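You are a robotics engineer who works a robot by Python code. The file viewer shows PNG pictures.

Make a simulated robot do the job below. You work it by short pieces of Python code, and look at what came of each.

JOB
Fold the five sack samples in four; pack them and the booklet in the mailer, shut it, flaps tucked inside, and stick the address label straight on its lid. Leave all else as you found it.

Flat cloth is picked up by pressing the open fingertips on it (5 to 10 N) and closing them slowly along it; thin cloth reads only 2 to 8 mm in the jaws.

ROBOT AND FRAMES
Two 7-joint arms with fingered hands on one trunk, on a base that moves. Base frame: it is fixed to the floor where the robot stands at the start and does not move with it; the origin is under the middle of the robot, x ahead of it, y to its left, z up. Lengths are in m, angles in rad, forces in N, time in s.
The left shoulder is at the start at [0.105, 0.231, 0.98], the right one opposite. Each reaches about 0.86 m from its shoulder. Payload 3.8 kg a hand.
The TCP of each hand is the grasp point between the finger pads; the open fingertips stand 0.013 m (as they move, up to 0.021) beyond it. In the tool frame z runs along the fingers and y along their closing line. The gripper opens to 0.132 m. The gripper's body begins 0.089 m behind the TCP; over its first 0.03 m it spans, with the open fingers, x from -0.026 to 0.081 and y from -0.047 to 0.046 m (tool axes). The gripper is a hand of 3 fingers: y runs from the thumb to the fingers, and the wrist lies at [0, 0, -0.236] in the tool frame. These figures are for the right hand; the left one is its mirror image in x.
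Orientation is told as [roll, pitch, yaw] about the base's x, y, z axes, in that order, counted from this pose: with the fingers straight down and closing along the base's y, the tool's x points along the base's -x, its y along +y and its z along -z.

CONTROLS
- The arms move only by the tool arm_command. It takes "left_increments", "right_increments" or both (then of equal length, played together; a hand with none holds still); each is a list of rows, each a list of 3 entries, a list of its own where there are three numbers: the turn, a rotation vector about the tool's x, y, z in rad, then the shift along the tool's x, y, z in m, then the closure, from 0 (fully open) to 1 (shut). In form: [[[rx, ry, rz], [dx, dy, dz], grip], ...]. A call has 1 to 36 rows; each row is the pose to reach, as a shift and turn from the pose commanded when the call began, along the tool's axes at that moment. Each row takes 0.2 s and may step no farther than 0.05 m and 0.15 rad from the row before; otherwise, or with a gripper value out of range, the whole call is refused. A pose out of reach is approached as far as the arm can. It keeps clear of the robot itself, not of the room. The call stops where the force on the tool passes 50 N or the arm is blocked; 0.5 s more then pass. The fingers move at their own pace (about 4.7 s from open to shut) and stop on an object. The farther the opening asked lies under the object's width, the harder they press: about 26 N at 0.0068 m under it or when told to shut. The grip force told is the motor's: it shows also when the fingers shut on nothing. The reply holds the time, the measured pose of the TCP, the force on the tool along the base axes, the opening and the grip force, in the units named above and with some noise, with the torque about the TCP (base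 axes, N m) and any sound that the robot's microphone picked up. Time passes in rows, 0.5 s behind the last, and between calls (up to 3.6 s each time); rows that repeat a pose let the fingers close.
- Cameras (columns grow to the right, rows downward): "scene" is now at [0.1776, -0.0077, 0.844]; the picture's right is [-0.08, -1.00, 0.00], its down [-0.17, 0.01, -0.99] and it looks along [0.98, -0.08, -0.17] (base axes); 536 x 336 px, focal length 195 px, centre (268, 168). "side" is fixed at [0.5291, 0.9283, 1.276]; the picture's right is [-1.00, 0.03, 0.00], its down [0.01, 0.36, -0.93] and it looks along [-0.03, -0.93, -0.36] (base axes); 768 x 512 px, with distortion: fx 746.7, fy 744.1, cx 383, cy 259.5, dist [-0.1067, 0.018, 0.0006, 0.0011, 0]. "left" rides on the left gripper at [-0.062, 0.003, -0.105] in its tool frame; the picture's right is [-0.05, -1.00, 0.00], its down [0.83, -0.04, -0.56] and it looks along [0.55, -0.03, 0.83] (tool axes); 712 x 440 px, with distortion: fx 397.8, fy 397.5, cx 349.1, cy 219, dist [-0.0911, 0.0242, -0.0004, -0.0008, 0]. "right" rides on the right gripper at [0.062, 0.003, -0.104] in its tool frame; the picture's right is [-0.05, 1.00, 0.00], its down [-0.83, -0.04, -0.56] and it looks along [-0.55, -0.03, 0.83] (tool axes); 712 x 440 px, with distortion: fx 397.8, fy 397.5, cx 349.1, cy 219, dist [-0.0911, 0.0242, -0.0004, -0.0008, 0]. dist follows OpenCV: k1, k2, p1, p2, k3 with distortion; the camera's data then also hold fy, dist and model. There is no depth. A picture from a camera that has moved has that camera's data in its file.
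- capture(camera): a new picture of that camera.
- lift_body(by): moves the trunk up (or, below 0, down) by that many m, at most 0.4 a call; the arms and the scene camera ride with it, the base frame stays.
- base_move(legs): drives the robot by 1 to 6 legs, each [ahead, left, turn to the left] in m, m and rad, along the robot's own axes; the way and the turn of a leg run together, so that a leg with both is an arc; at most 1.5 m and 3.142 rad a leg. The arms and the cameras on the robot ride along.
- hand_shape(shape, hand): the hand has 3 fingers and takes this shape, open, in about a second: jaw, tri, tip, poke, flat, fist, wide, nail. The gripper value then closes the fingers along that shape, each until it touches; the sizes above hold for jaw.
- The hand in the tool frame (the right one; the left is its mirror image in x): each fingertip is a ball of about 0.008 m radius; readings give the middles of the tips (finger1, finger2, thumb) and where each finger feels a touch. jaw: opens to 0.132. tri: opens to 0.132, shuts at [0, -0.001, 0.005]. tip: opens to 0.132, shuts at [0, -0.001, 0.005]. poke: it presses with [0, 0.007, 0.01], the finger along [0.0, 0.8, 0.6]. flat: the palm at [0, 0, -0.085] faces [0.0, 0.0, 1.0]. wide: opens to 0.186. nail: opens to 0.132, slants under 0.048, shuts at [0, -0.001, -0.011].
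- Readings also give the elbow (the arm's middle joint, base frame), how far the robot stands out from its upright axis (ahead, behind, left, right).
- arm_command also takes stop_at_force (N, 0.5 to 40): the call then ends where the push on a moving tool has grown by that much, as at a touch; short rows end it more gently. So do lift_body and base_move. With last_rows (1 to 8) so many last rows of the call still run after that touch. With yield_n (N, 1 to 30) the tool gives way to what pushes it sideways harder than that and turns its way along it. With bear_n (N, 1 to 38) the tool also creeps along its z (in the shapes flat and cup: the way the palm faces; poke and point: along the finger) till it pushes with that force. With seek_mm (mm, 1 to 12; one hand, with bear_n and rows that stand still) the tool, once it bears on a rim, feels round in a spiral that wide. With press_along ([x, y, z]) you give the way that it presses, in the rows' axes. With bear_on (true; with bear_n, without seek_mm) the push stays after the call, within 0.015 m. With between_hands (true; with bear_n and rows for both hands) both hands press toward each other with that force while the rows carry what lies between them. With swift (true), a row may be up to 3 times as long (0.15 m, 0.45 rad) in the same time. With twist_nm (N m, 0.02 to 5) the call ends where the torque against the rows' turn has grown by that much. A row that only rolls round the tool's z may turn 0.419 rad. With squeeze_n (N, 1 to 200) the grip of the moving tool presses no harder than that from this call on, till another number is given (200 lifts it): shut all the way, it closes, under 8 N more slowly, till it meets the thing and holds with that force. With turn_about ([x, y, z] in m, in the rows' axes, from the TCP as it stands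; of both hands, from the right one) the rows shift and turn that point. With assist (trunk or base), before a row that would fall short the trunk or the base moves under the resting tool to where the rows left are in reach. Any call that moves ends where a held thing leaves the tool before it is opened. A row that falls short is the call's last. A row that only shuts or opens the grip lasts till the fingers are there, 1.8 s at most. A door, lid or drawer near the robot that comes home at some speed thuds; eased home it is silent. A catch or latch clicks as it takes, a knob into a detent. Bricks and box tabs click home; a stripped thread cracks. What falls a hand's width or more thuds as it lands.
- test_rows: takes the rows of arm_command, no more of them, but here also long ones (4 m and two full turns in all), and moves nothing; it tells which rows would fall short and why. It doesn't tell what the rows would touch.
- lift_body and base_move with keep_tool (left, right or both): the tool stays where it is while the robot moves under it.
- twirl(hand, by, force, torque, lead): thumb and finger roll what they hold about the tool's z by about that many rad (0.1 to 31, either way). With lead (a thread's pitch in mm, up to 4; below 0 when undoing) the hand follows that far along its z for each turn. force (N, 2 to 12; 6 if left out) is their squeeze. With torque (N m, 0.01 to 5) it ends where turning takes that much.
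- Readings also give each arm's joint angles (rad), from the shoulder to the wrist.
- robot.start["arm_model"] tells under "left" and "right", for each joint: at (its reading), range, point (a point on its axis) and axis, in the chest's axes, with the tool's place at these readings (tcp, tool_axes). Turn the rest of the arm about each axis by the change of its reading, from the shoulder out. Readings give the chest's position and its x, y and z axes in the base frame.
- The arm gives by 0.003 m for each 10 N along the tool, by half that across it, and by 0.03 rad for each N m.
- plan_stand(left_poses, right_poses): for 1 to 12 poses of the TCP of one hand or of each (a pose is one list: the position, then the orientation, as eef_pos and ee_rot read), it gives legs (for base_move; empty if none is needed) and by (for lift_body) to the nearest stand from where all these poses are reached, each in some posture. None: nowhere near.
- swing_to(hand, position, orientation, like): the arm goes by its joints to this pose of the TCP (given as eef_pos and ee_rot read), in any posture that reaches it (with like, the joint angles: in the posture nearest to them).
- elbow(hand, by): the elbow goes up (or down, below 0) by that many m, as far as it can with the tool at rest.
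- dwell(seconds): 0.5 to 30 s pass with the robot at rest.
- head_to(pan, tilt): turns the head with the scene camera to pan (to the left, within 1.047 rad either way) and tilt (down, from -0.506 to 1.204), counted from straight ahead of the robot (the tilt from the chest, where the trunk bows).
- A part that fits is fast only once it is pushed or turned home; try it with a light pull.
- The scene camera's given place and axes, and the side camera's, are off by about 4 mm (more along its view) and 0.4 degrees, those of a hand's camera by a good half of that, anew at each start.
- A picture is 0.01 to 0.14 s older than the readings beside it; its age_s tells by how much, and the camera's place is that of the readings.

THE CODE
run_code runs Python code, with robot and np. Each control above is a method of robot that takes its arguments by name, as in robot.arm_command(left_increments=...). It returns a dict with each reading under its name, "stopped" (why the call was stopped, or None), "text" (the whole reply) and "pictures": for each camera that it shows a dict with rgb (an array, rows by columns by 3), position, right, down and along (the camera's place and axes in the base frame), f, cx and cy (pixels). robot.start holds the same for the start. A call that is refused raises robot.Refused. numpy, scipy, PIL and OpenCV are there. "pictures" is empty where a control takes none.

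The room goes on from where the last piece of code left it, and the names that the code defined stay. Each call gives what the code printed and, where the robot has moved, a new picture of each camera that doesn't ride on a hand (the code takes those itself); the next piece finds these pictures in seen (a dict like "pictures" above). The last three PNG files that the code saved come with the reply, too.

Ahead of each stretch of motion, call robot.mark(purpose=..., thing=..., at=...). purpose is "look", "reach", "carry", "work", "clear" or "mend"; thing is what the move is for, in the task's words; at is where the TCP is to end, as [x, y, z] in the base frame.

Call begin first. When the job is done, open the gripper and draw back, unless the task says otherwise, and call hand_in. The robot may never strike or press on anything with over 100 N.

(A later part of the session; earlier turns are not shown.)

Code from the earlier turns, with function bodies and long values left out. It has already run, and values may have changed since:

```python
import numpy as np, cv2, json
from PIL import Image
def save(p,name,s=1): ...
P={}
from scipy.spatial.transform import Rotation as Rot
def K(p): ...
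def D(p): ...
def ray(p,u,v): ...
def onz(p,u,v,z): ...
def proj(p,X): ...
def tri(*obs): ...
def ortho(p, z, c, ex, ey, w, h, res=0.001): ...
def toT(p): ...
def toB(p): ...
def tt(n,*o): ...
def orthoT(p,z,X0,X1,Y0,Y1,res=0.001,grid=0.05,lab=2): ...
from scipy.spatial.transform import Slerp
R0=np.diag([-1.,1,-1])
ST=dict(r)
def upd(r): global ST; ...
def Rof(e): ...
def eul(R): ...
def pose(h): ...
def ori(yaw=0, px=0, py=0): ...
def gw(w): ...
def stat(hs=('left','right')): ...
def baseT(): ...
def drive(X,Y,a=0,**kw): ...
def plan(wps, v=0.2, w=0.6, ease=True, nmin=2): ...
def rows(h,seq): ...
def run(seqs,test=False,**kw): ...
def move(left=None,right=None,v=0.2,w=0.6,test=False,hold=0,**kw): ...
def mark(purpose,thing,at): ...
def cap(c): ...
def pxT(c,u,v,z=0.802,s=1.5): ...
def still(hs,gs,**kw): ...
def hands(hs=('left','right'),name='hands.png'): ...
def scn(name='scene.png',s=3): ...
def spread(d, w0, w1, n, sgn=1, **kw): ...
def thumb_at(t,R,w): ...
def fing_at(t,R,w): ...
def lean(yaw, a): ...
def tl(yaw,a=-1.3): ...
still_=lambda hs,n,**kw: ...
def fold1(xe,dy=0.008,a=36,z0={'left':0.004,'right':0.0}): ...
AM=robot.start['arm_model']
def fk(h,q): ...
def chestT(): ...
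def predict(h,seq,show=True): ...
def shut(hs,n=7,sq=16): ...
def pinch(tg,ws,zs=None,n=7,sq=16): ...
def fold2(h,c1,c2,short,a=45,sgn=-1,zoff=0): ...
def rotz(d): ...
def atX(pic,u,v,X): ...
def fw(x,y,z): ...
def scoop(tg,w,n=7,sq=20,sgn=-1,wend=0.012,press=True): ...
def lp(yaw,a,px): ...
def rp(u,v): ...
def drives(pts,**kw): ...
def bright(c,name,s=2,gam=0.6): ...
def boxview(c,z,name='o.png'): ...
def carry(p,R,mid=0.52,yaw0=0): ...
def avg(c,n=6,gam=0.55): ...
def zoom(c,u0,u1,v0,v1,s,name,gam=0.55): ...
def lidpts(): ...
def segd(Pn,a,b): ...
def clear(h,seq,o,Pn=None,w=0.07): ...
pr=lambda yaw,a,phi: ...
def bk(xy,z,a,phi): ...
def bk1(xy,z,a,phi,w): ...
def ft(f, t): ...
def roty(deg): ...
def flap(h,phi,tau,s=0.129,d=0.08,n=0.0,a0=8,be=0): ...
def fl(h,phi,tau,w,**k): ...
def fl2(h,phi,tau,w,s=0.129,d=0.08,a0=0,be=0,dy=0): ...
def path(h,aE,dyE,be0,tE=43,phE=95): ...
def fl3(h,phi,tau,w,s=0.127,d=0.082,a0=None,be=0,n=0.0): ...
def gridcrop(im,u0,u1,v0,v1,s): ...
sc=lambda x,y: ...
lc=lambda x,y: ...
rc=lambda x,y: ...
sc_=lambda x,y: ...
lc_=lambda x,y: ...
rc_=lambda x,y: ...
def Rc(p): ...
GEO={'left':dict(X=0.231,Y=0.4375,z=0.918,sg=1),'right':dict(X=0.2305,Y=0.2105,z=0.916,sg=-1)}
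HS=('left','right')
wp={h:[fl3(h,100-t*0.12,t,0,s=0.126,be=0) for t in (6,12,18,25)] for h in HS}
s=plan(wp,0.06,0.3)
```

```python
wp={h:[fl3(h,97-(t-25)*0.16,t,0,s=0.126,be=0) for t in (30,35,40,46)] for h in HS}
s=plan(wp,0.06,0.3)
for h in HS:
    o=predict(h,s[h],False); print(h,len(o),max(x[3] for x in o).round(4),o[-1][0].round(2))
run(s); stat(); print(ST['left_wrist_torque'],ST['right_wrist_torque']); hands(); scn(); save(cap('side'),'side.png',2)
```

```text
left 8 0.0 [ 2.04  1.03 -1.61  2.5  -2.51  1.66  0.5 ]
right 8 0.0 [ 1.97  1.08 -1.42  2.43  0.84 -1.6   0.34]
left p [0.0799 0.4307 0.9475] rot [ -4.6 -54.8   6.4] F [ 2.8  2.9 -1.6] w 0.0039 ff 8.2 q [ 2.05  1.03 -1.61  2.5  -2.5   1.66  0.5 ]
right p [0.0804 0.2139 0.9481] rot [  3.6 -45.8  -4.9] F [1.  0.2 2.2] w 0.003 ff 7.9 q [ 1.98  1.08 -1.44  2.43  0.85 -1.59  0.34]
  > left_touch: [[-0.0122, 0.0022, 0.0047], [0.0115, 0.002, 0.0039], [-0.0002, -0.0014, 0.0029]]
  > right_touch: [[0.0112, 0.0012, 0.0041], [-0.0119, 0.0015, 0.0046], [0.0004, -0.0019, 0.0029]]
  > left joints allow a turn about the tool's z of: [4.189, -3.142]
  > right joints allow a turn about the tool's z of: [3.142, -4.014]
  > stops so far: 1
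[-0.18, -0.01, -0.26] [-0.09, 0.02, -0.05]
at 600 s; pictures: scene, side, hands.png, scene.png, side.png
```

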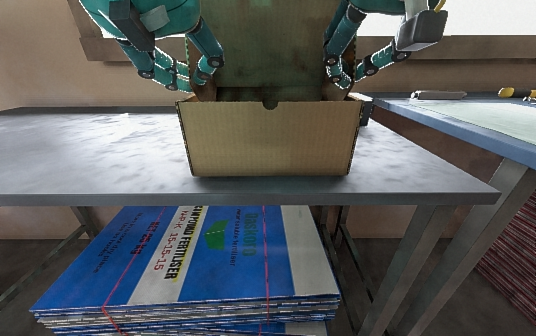

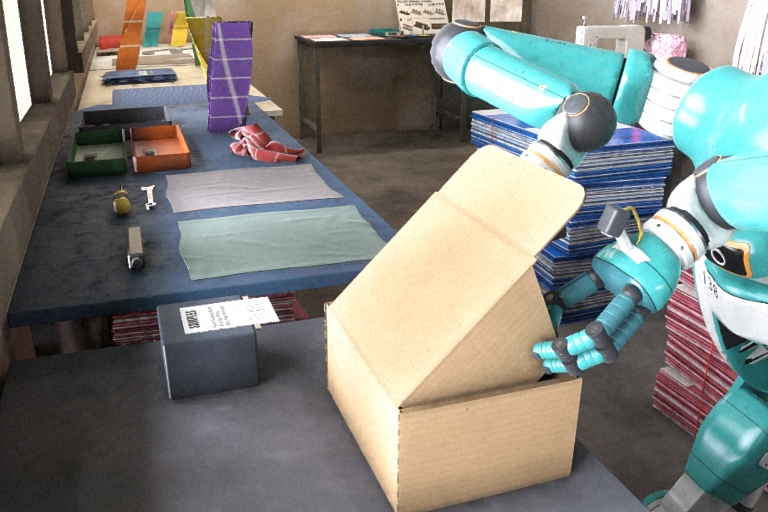

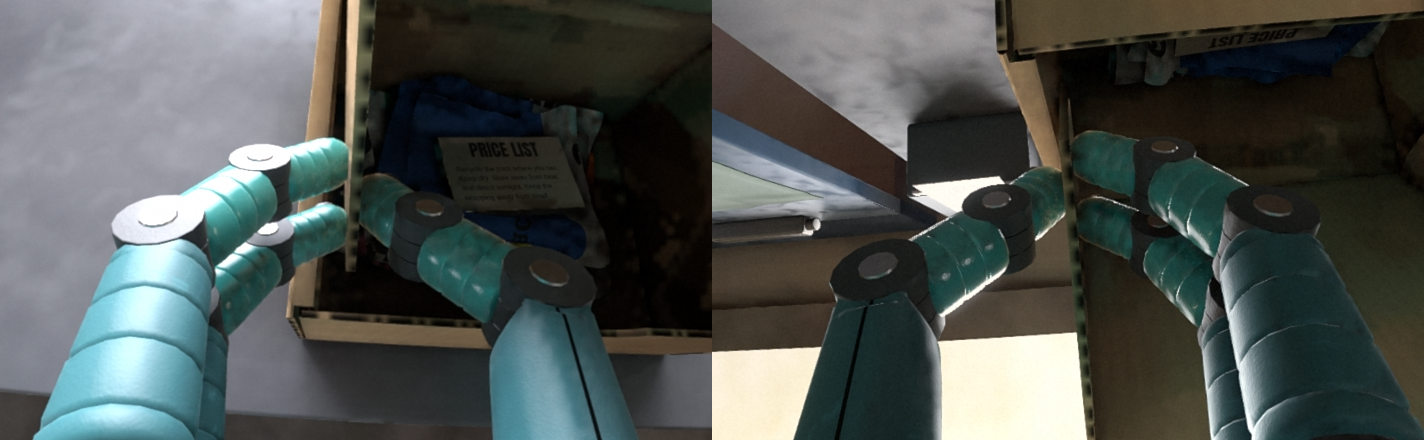

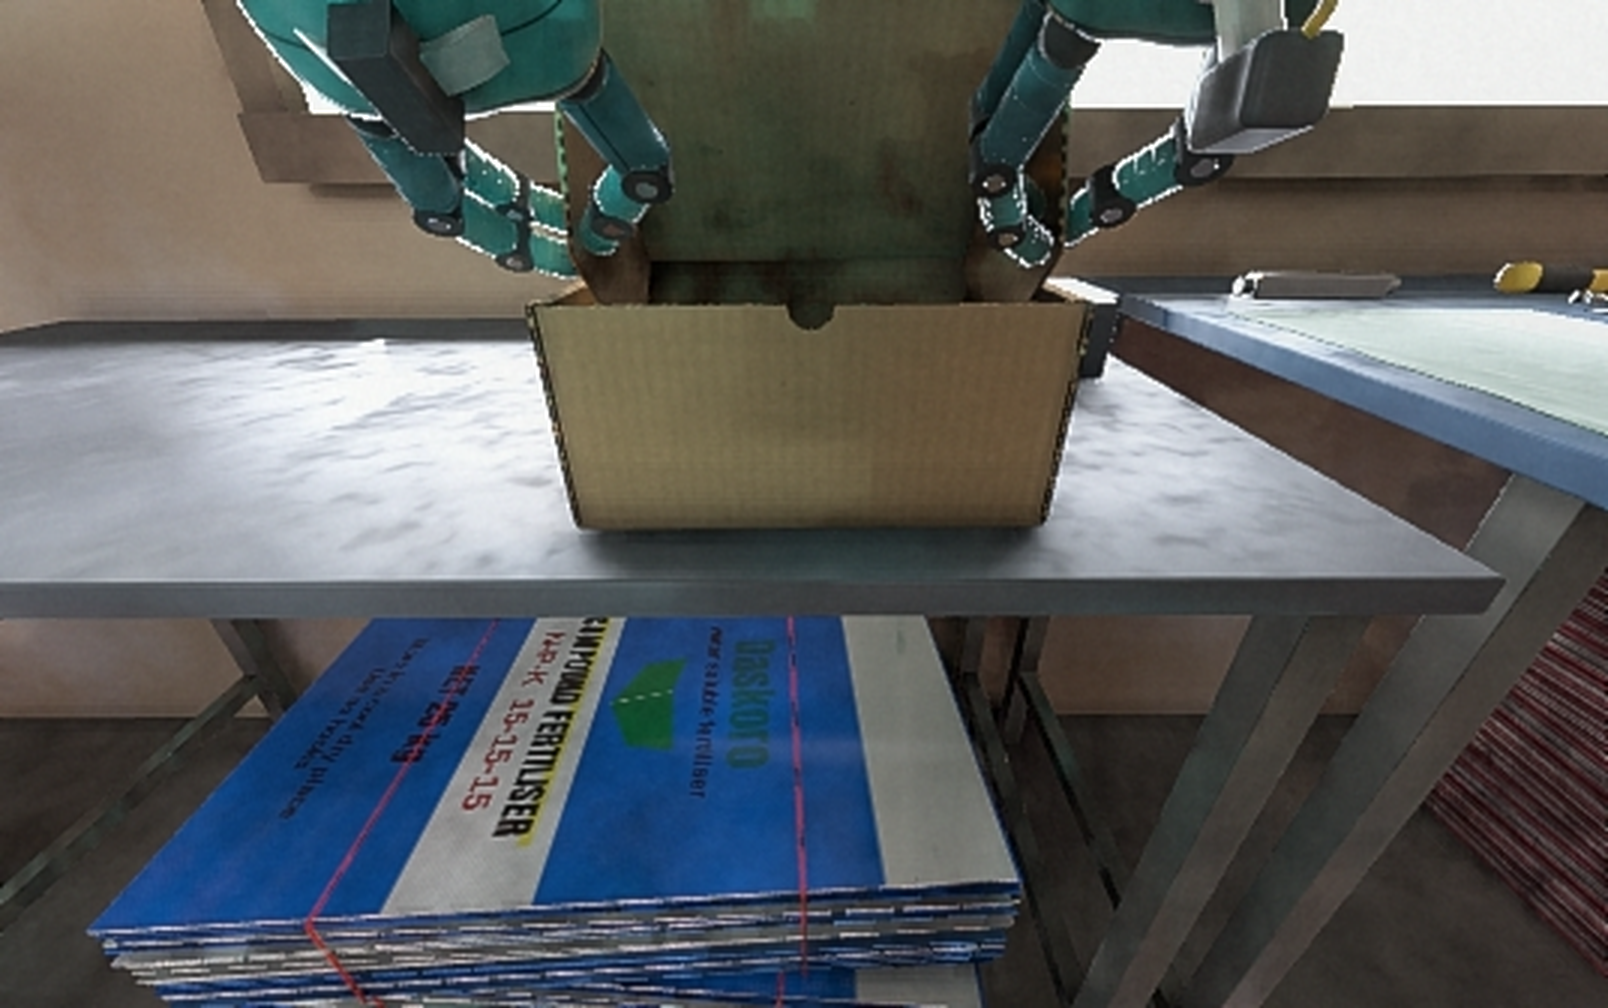

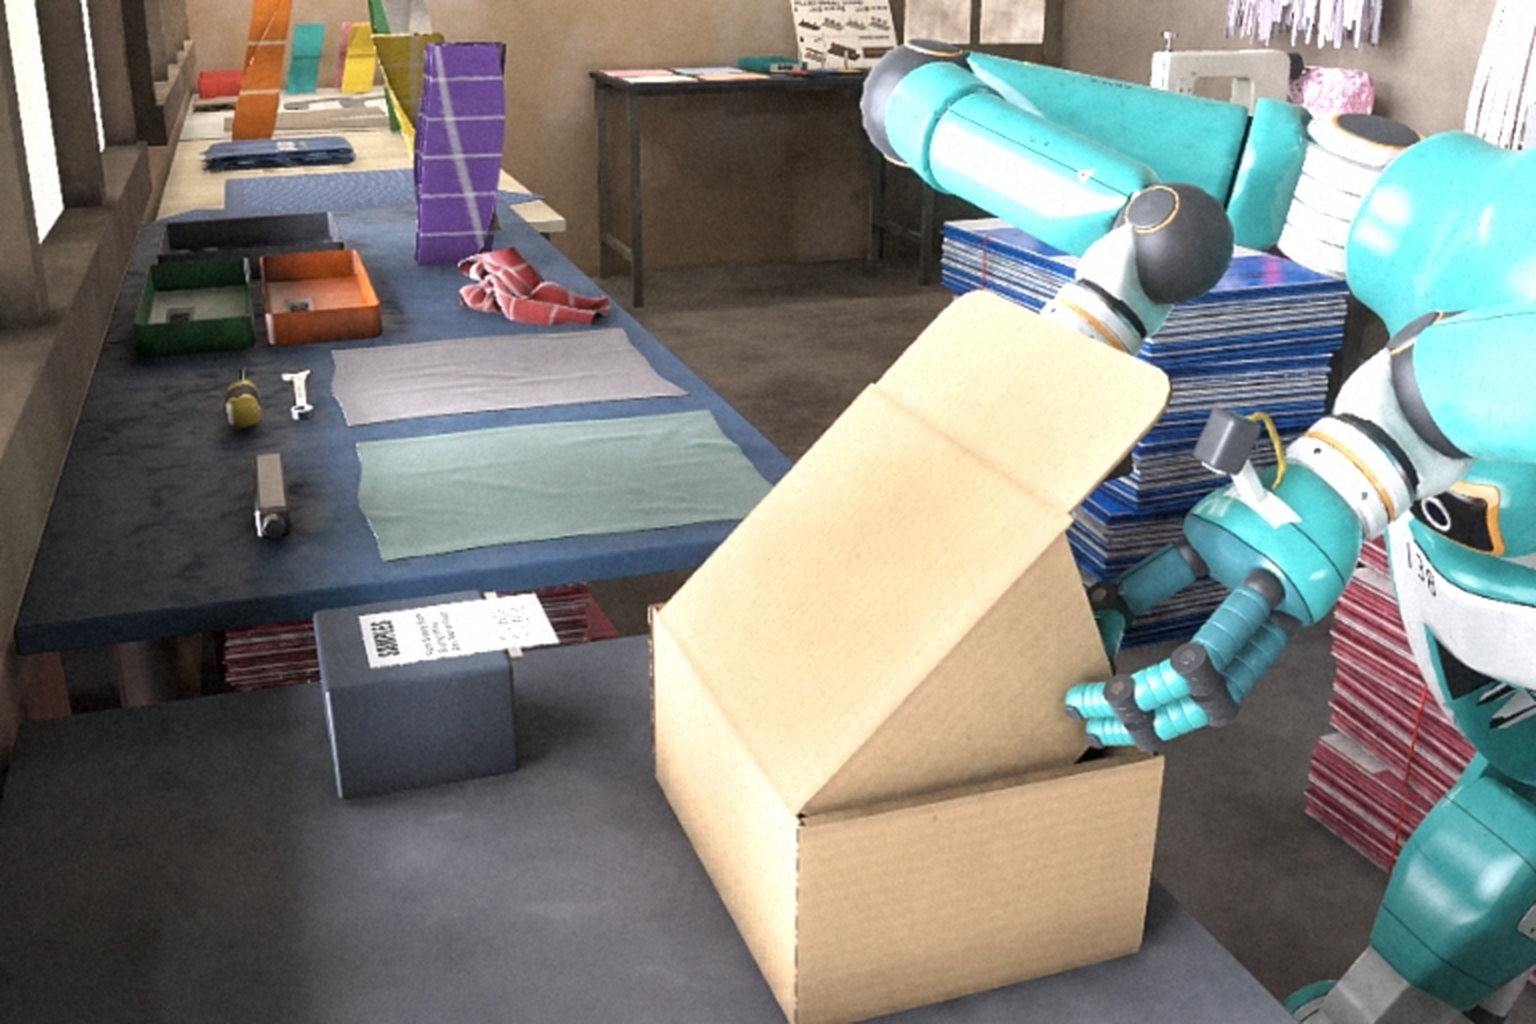

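```python
print([l for l in ST['text'].split('\n') if l.startswith('trunk')])
mark('reach',"mailer's front flap",pose('right')[0])
upd(robot.lift_body(by=0.075,keep_tool='both')); stat(); print([l for l in ST['text'].split('\n') if l.startswith(('trunk','chest'))])
for h in HS:
    c_,C_=chestT(); p,R,pp=fk(h,np.array(ST[h+'_joint angles'])); pp=[c_+C_@x for x in pp]; print(h,pp[1].round(3),pp[3].round(3),pp[5].round(3))
scn(); save(cap('side'),'side.png',2)
```

```text
['trunk travel left (down, up): [-0.4, 0.081]']
left p [0.0795 0.4309 0.9456] rot [ -4.4 -54.6   6.1] F [ 2.9  2.5 -1.6] w 0.0039 ff 8.1 q [ 1.71  0.86 -1.82  2.27 -2.73  1.47  0.58]
right p [0.0798 0.2139 0.9451] rot [  3.2 -45.7  -4.9] F [ 0.3 -0.1  2.6] w 0.003 ff 7.7 q [ 1.64  0.92 -1.65  2.22  0.62 -1.4   0.38]
  > left_touch: [[-0.012, 0.0024, 0.0046], [0.0109, 0.0022, 0.0041], [0.0007, -0.001, 0.0026]]
  > right_touch: [[0.0115, 0.0005, 0.004], [-0.0115, 0.0018, 0.0051], [-0.0006, -0.0009, 0.0032]]
  > stops so far: 1
['trunk travel left (down, up): [-0.475, 0.006]', 'chest position: [-0.0926, 0.0645, 1.1793]', 'chest axes: [[0.946, 0.2874, -0.1497], [-0.2907, 0.9568, 0.0], [0.1432, 0.0435, 0.9887]]']
left [-0.379  0.558  1.195] [-0.085  0.689  1.226] [-0.114  0.429  1.082]
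right [-0.379  0.086  1.194] [-0.093 -0.064  1.217] [-0.09   0.215  1.11 ]
at 602 s; pictures: scene, side, scene.png, side.png
```

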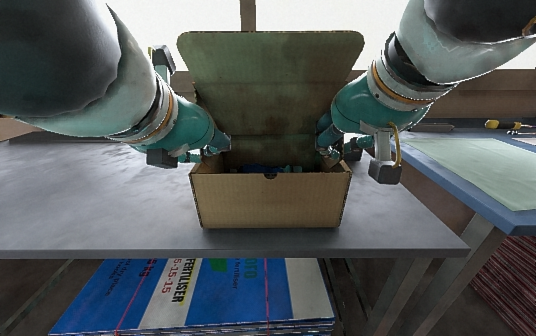

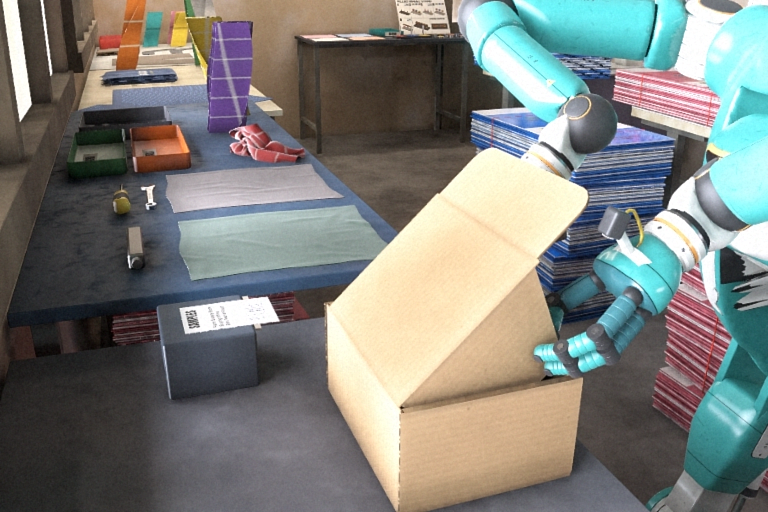

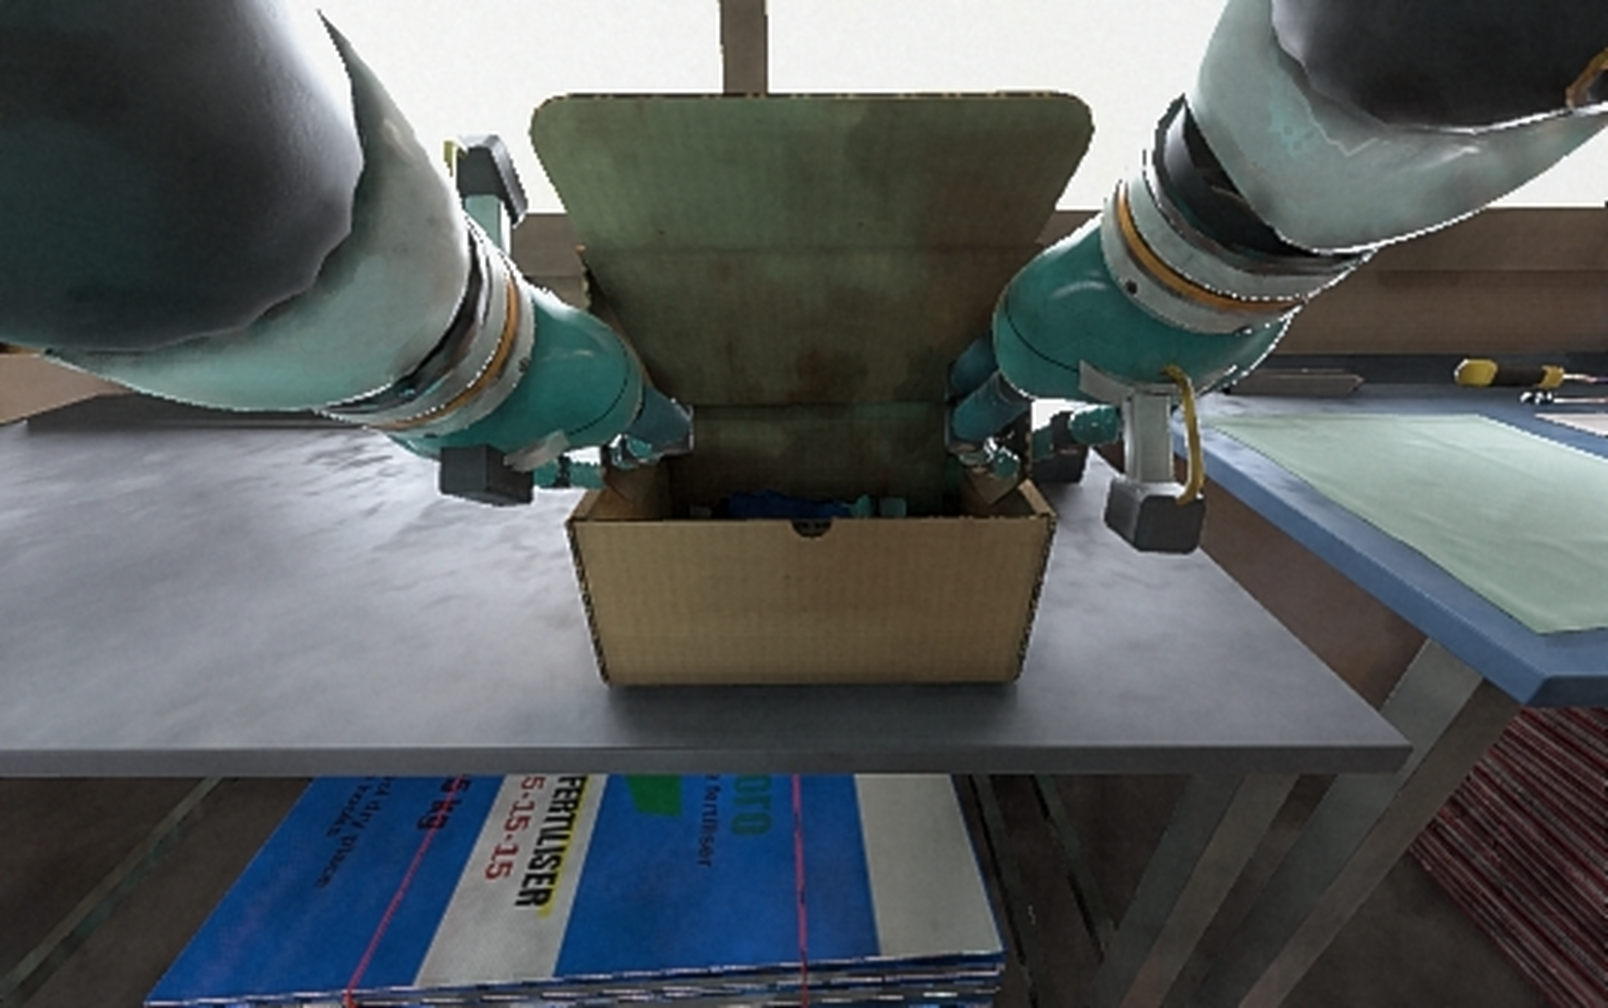

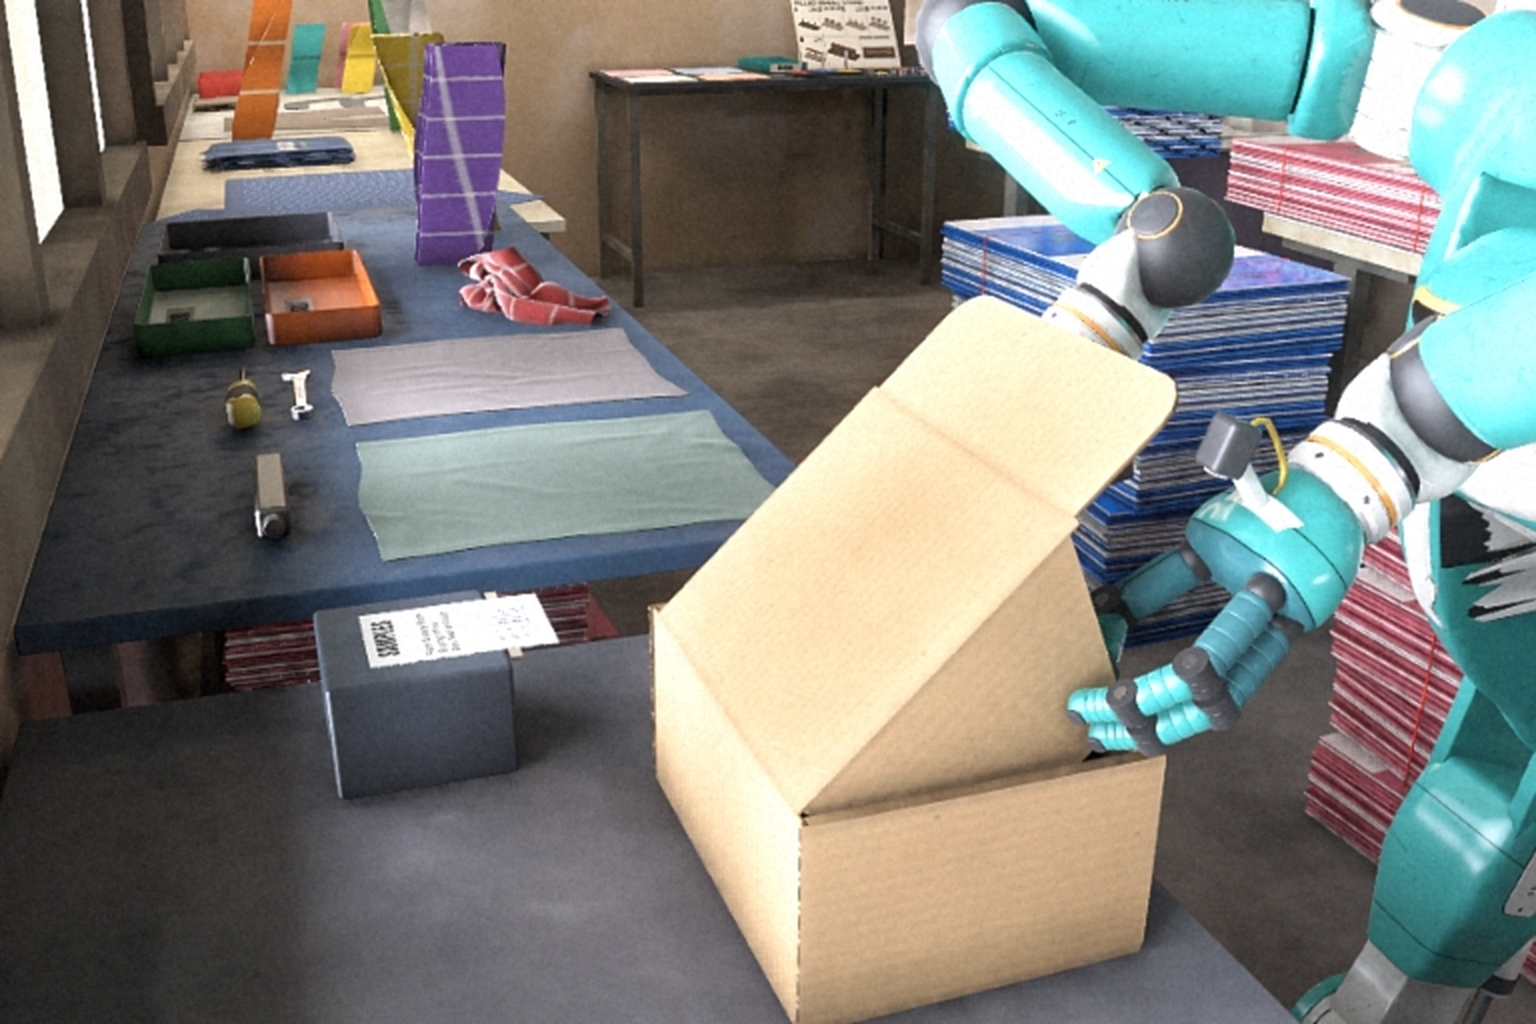

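```python
import inspect
print(GEO)
stat(['left','right'])
hands(); scn()
```

```text
{'left': {'X': 0.231, 'Y': 0.436, 'z': 0.9165, 'sg': 1}, 'right': {'X': 0.2305, 'Y': 0.209, 'z': 0.9165, 'sg': -1}}
left p [0.0795 0.4309 0.9456] rot [ -4.4 -54.6   6.1] F [ 2.9  2.5 -1.6] w 0.0039 ff 8.1 q [ 1.71  0.86 -1.82  2.27 -2.73  1.47  0.58]
right p [0.0798 0.2139 0.9451] rot [  3.2 -45.7  -4.9] F [ 0.3 -0.1  2.6] w 0.003 ff 7.7 q [ 1.64  0.92 -1.65  2.22  0.62 -1.4   0.38]
  > left_touch: [[-0.012, 0.0024, 0.0046], [0.0109, 0.0022, 0.0041], [0.0007, -0.001, 0.0026]]
  > right_touch: [[0.0115, 0.0005, 0.004], [-0.0115, 0.0018, 0.0051], [-0.0006, -0.0009, 0.0032]]
  > stops so far: 1
at 602 s; pictures: hands.png, scene.png
```

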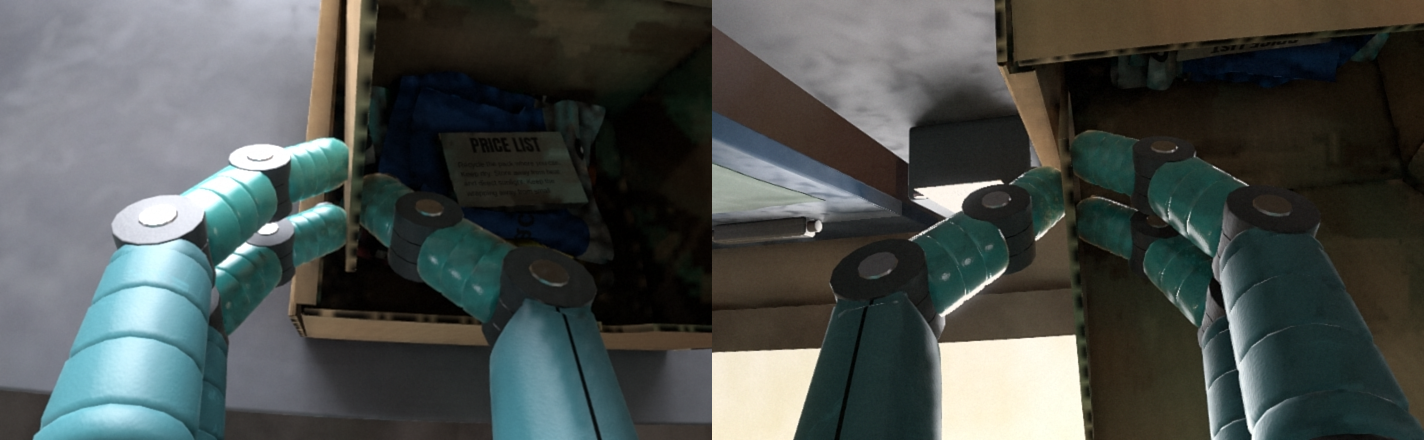

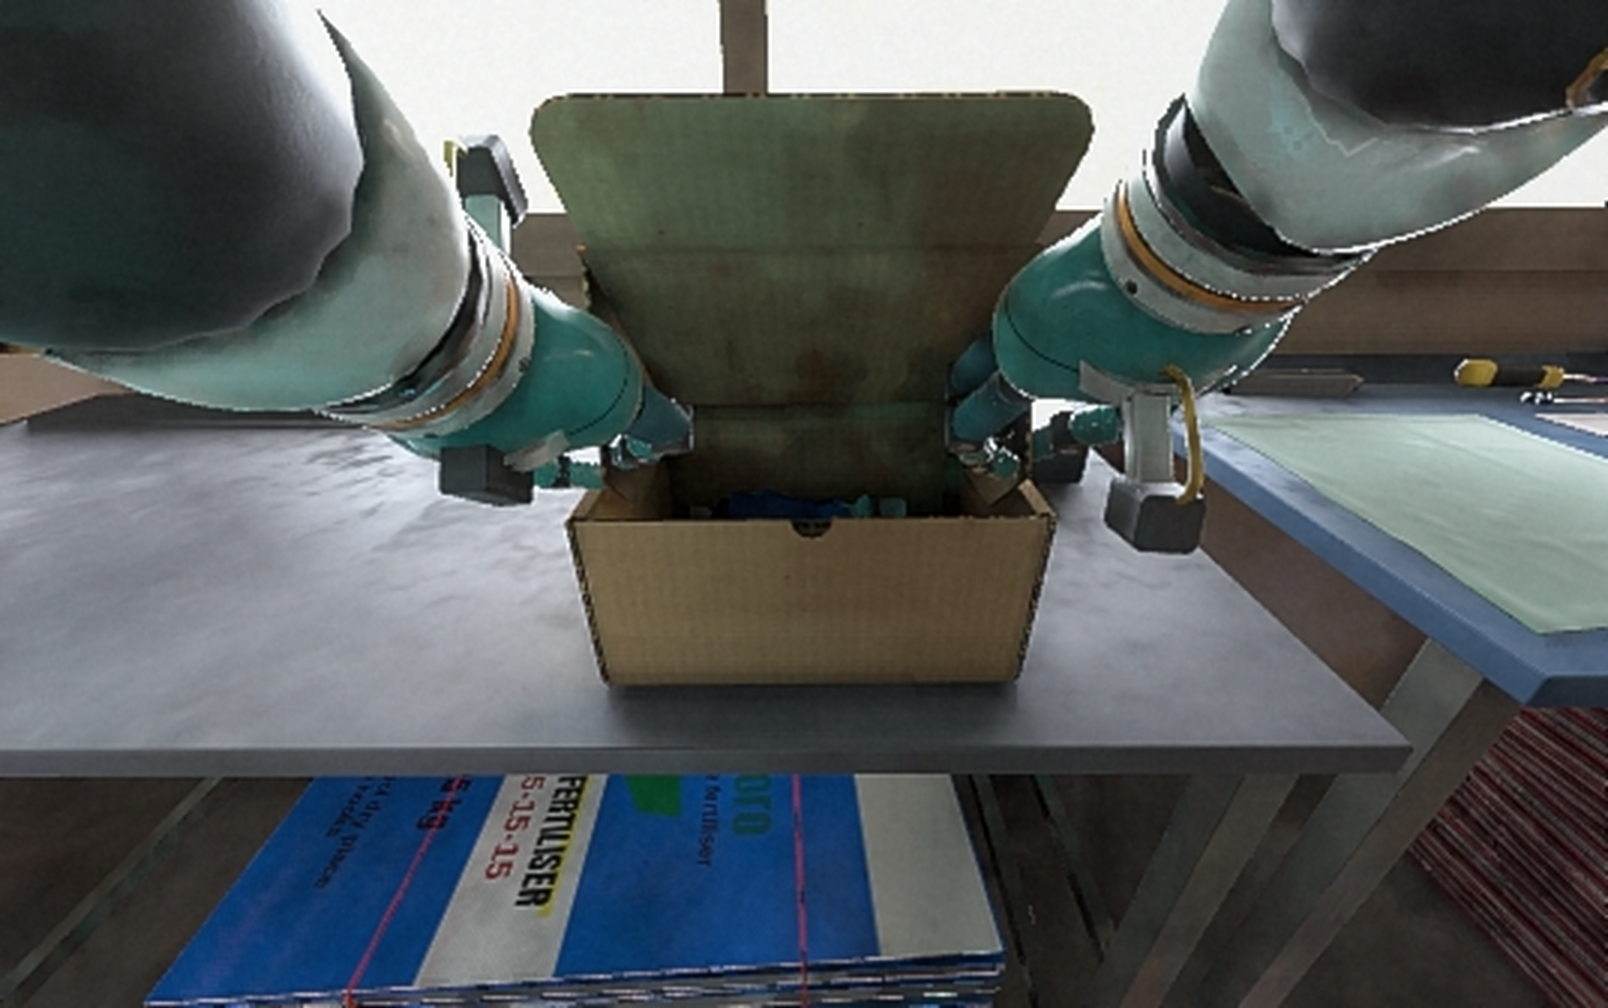

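```python
save(cap('side'),'side.png',2)
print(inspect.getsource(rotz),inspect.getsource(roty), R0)
for h in ('left','right'): print(h,pose(h)[1].round(3))
print(AM['right']['range'],AM['left']['range'])
print(robot.start.keys())
```

```text
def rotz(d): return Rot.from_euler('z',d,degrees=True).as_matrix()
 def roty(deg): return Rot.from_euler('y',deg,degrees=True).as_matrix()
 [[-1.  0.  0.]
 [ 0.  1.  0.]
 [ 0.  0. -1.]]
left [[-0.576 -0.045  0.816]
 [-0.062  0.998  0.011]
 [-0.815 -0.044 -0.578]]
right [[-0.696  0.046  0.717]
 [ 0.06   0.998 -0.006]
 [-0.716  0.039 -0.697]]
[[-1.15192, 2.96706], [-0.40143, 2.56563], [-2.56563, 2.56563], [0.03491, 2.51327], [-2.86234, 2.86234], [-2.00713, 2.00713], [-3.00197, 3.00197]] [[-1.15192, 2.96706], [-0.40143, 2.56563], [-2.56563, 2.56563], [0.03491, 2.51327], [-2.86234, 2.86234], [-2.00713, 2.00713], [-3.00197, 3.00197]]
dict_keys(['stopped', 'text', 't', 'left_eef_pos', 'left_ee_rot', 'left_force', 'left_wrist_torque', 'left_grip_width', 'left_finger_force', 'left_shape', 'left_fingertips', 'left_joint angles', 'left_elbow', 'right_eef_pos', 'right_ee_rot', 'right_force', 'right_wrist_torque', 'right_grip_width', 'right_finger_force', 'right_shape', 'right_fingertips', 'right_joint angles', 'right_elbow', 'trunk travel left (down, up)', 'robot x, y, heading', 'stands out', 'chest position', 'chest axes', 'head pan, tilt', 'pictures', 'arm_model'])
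at 602 s; pictures: side.png
```

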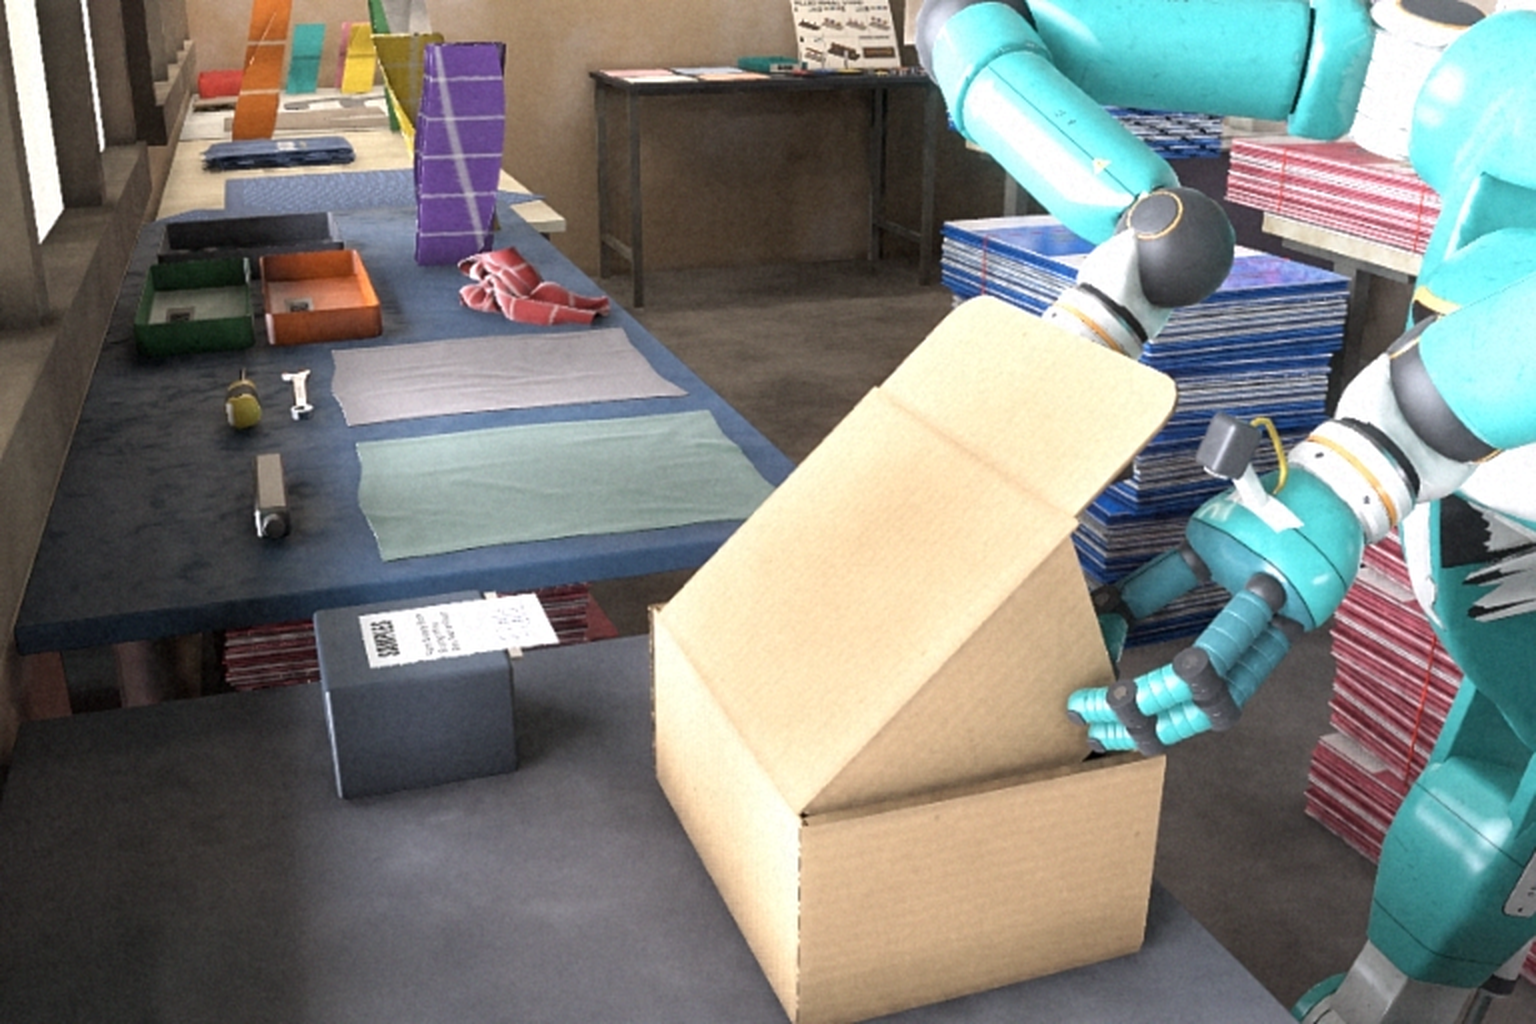

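```python
HG=np.array([0.2307,0,0.9165])
uv_=lambda a: np.array([-np.sin(np.radians(a)),0,np.cos(np.radians(a))])
nv_=lambda a: np.array([np.cos(np.radians(a)),0,np.sin(np.radians(a))])
Yv=np.array([0,1.,0])
def cloud(tau,psi,parts='ltfr'):
    Q=[]; C=HG+0.18*uv_(tau)
    if 'l' in parts: Q+=[HG+s*uv_(tau)+y*Yv for s in np.arange(0,0.181,0.01) for y in np.linspace(0.209,0.436,24)]
    if 't' in parts: Q+=[C+s*uv_(tau+psi)+y*Yv for s in np.linspace(0,0.105,15) for y in np.linspace(0.214,0.428,30)]
    if 'f' in parts: Q+=[HG+s*uv_(tau)-d*nv_(tau)+y*Yv for d in np.linspace(0,0.1,18) for s in np.linspace(0.01,0.18-d/np.tan(np.radians(67)),25) for y in (0.209,0.435)]
    if 'r' in parts:
        for z in (0.915,0.89,0.865,0.84):
            Q+=[[x,y,z] for x in np.linspace(0.045,0.232,25) for y in (0.197,0.444)]+[[0.045,y,z] for y in np.linspace(0.197,0.444,30)]
    return np.array(Q,float)
def tk(tau,psi,w,l=0.072,Y=0.234,be=0,ga=0,n=0):
    a=tau+psi; R=np.c_[uv_(a),nv_(a),Yv]@Rot.from_euler('x',be,degrees=True).as_matrix()@Rot.from_euler('y',-ga,degrees=True).as_matrix()
    return (HG+0.18*uv_(tau)+l*uv_(a)+n*nv_(a)+Y*Yv-R[:,2]*0.0045,R,gw(w))
# check the model against the side picture
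pic=cap('side'); im=pic['rgb'].copy(); im=cv2.resize(im,None,fx=2,fy=2,interpolation=cv2.INTER_CUBIC)
off=np.array([0.004,-0.004,0])
C=HG+0.18*uv_(46)
pts=[HG+0.436*Yv,C+0.436*Yv,C+0.209*Yv,C+0.105*uv_(46)+0.428*Yv,C+0.105*uv_(46)+0.214*Yv,C-0.1*nv_(46)-0.0424*uv_(46)+0.435*Yv,[0.045,0.444,0.915]]
for q in pts:
    u,v=proj(pic,toB(np.array(q)+off))[0]; cv2.drawMarker(im,(int(u*2+0.5),int(v*2+0.5)),(255,0,0),cv2.MARKER_CROSS,12,1)
Image.fromarray(im[250:900,600:1300]).resize((1400,1300)).save('chk.png')
p,R=pose('right')
for be in (0,15):
    g=tk(46,0,0.045,be=be)
    w1=(p,R,gw(0.02)); w2=(p-R[:,2]*0.042,R,gw(0.02))
    Rm=Slerp([0,1],Rot.from_matrix([R,g[1]]))
    w3=(np.array([0.040,0.168,0.995]),Rm(0.2).as_matrix(),gw(0.025))
    w4=(np.array([0.042,0.150,1.06]),Rm(0.7).as_matrix(),gw(0.04))
    w5=tk(46,0,0.045,Y=0.185,be=be)
    s=plan({'right':[w2,w3,w4,w5]},0.12,0.6)['right']
    fold=[tk(46,ps,0,be=be) for ps in np.arange(0,86,6)]
    o=predict('right',s+[g]+fold)
    print(clear('right',s,o[:len(s)],cloud(46,0)).round(3)[::2])
    print(np.array([clear('right',[f],[oo],cloud(46,ps,'lfr'))[0] for f,oo,ps in zip(fold,o[len(s)+1:],np.arange(0,86,6))]).round(3)[8:])
```

```text
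[ 1.66  0.93 -1.64  2.27  0.64 -1.43  0.39] elb [-0.094 -0.065  1.223] wr [-0.101  0.215  1.12 ] 0.0
[ 1.67  1.17 -1.53  2.39  0.82 -1.23  0.35] elb [-0.138 -0.123  1.248] wr [-0.106  0.163  1.167] 0.0
[ 1.64  1.45 -1.49  2.3   1.24 -0.79  0.05] elb [-0.208 -0.18   1.264] wr [-0.07   0.076  1.194] 0.0001
[ 1.57  1.55 -1.45  2.12  1.95 -0.63 -0.49] elb [-0.236 -0.197  1.263] wr [-0.031  0.012  1.201] 0.0001
[ 1.39  1.54 -1.31  1.93  2.56 -0.74 -0.9 ] elb [-0.24  -0.203  1.241] wr [ 0.004 -0.039  1.186] 0.0
[ 1.15  1.45 -1.09  1.76  2.86 -0.92 -1.  ] elb [-0.232 -0.204  1.198] wr [ 0.03  -0.068  1.15 ] 0.0003
[ 0.84  1.21 -0.69  1.65  2.86 -1.03 -0.81] elb [-0.222 -0.188  1.108] wr [ 0.048 -0.06   1.1  ] 0.0001
[ 0.87  1.1  -0.7   1.7   2.81 -0.91 -0.74] elb [-0.202 -0.168  1.087] wr [ 0.049 -0.007  1.092] 0.0
[ 0.77  1.07 -0.62  1.74  2.73 -0.91 -1.03] elb [-0.215 -0.168  1.064] wr [ 0.037 -0.007  1.073] 0.0
[ 0.69  1.01 -0.56  1.74  2.63 -0.94 -1.32] elb [-0.226 -0.161  1.039] wr [ 0.03  -0.007  1.052] 0.0
[ 0.64  0.93 -0.5   1.7   2.54 -0.99 -1.62] elb [-0.232 -0.15   1.014] wr [ 0.03  -0.007  1.029] 0.0
[ 0.61  0.85 -0.45  1.63  2.46 -1.06 -1.93] elb [-0.233 -0.133  0.992] wr [ 0.038 -0.007  1.008] 0.0
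[ 0.61  0.79 -0.42  1.57  2.41 -1.11 -2.14] elb [-0.23  -0.12   0.981] wr [ 0.046 -0.007  0.995] 0.0
[[ 0.084  0.044  0.053  0.089 -0.005  0.   ]
 [ 0.105  0.039  0.045  0.085  0.014  0.   ]
 [ 0.121  0.052  0.04   0.084  0.021  0.   ]
 [ 0.144  0.069  0.051  0.086  0.028  0.   ]
 [ 0.171  0.09   0.069  0.095  0.034  0.   ]
 [ 0.199  0.111  0.09   0.107  0.038  0.   ]
 [ 0.222  0.128  0.109  0.119  0.035  0.   ]
 [ 0.239  0.141  0.123  0.129  0.034  0.   ]
 [ 0.242  0.14   0.124  0.13   0.032  0.   ]
 [ 0.232  0.128  0.113  0.122  0.029  0.   ]]
[[ 0.183  0.087  0.072  0.105  0.04   0.   ]
 [ 0.182  0.086  0.069  0.102  0.034  0.   ]
 [ 0.181  0.084  0.066  0.098  0.027  0.   ]
 [ 0.18   0.082  0.063  0.093  0.02   0.   ]
 [ 0.179  0.079  0.06   0.088  0.013  0.   ]
 [ 0.178  0.077  0.058  0.082  0.006  0.   ]
 [ 0.177  0.075  0.056  0.073 -0.001  0.   ]]
[ 1.66  0.93 -1.64  2.27  0.64 -1.43  0.39] elb [-0.094 -0.065  1.223] wr [-0.1    0.215  1.12 ] 0.0
[ 1.68  1.16 -1.53  2.37  0.86 -1.24  0.32] elb [-0.137 -0.122  1.251] wr [-0.103  0.164  1.171] 0.0001
[ 1.67  1.42 -1.49  2.25  1.36 -0.86 -0.04] elb [-0.2   -0.173  1.269] wr [-0.059  0.082  1.205] 0.0001
[ 1.61  1.49 -1.42  2.04  2.02 -0.8  -0.52] elb [-0.22  -0.187  1.265] wr [-0.01   0.021  1.22 ] 0.0
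[ 1.48  1.46 -1.33  1.81  2.5  -0.95 -0.82] elb [-0.216 -0.189  1.245] wr [ 0.034 -0.029  1.21 ] 0.0
[ 1.38  1.37 -1.27  1.62  2.82 -1.12 -0.91] elb [-0.197 -0.181  1.217] wr [ 0.07  -0.054  1.176] 0.0
[ 1.14  1.21 -0.96  1.5   2.86 -1.24 -0.77] elb [-0.18  -0.168  1.152] wr [ 0.093 -0.048  1.136] 0.0001
[ 1.15  1.16 -0.96  1.6   2.8  -1.08 -0.8 ] elb [-0.17  -0.158  1.145] wr [0.083 0.001 1.135] 0.0
[ 1.05  1.2  -0.9   1.72  2.7  -0.96 -1.06] elb [-0.189 -0.172  1.135] wr [0.055 0.001 1.125] 0.0
[ 0.94  1.2  -0.83  1.81  2.61 -0.85 -1.33] elb [-0.206 -0.18   1.119] wr [0.031 0.001 1.106] 0.0
[ 0.82  1.18 -0.75  1.85  2.52 -0.76 -1.62] elb [-0.22  -0.183  1.095] wr [0.015 0.001 1.082] 0.0
[ 0.71  1.11 -0.67  1.84  2.43 -0.71 -1.92] elb [-0.232 -0.178  1.063] wr [0.007 0.001 1.053] 0.0
[ 0.68  1.08 -0.64  1.83  2.41 -0.71 -2.03] elb [-0.236 -0.175  1.051] wr [0.006 0.001 1.043] 0.0
[[ 0.084  0.044  0.053  0.088 -0.005  0.   ]
 [ 0.104  0.038  0.044  0.084  0.014  0.   ]
 [ 0.118  0.049  0.037  0.081  0.022  0.   ]
 [ 0.139  0.064  0.045  0.081  0.025  0.   ]
 [ 0.166  0.084  0.064  0.089  0.029  0.   ]
 [ 0.195  0.106  0.085  0.102  0.034  0.   ]
 [ 0.219  0.125  0.105  0.115  0.032  0.   ]
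 [ 0.234  0.136  0.117  0.125  0.029  0.   ]
 [ 0.235  0.132  0.116  0.124  0.023  0.   ]
 [ 0.227  0.123  0.108  0.118  0.024  0.   ]]
[[0.186 0.092 0.08  0.112 0.046 0.   ]
 [0.186 0.092 0.079 0.11  0.041 0.   ]
 [0.186 0.091 0.077 0.108 0.035 0.   ]
 [0.186 0.09  0.074 0.104 0.029 0.   ]
 [0.186 0.088 0.072 0.1   0.022 0.   ]
 [0.185 0.086 0.069 0.095 0.015 0.   ]
 [0.184 0.084 0.066 0.09  0.008 0.   ]]
at 602 s; pictures: chk.png
```

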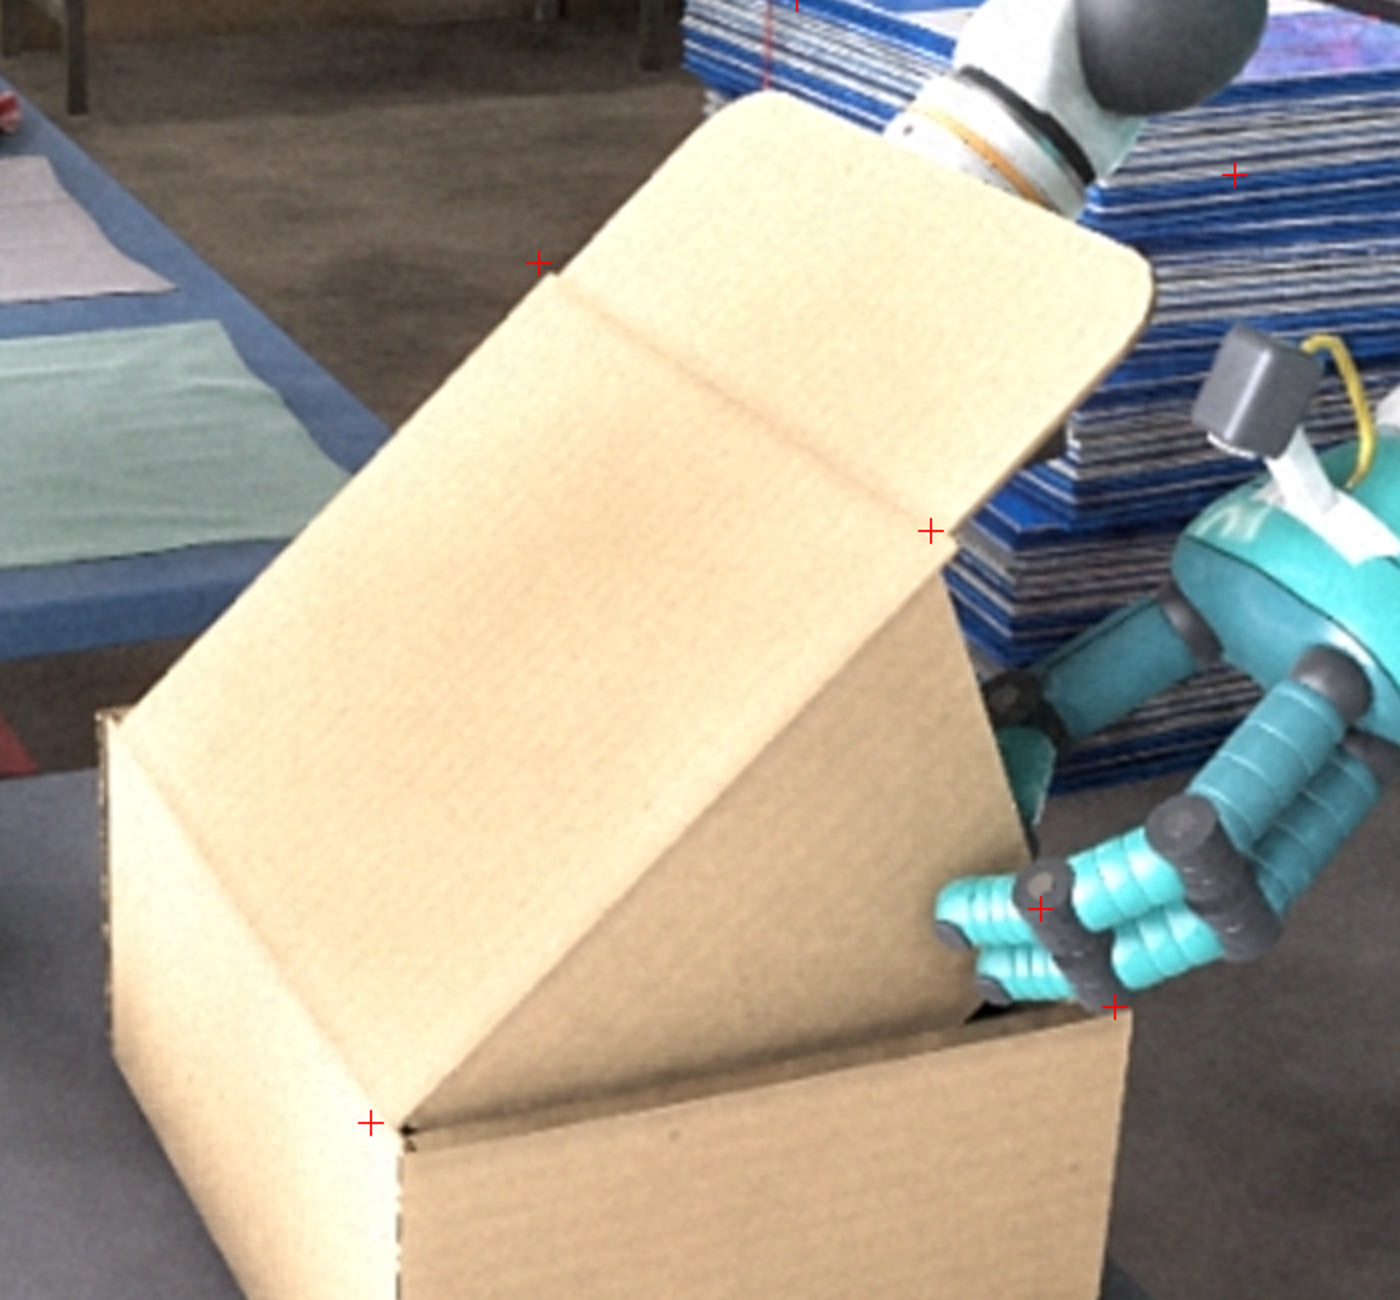

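```python
ps_=cap('side'); pc_=cap('scene')
def rayT(pic,u,v):
    o,d=ray(pic,u,v); a=toT(o); return a,toT(o+d)-a
def line2(picA,a1,a2,picB,bs):
    o,d1=rayT(picA,*a1); _,d2=rayT(picA,*a2); n=np.cross(d1,d2); out=[]
    for b in bs:
        ob,db=rayT(picB,*b); t=((o-ob)@n)/(db@n); out.append(ob+t*db)
    return np.array(out)
print('tip',line2(ps_,(497.5,148),(582.5,187.5),pc_,[(570/3,95/3),(1055/3,92/3),(532/3,130/3),(1093/3,125/3)]))
print('crease',line2(ps_,(438,193.7),(538.5,259.7),pc_,[(583/3,247/3),(1040/3,245/3)]))
zoom('scene',165,375,20,150,6,'z1.png',0.6)
zoom('side',410,620,130,300,6,'z2.png',1.3)
```

```text
tip [[0.0361 0.404  1.09  ]
 [0.0385 0.2353 1.0911]
 [0.011  0.4095 1.078 ]
 [0.0144 0.2297 1.0795]]
crease [[0.0958 0.4291 1.0365]
 [0.1005 0.2083 1.0371]]
at 602 s; pictures: z1.png, z2.png
```

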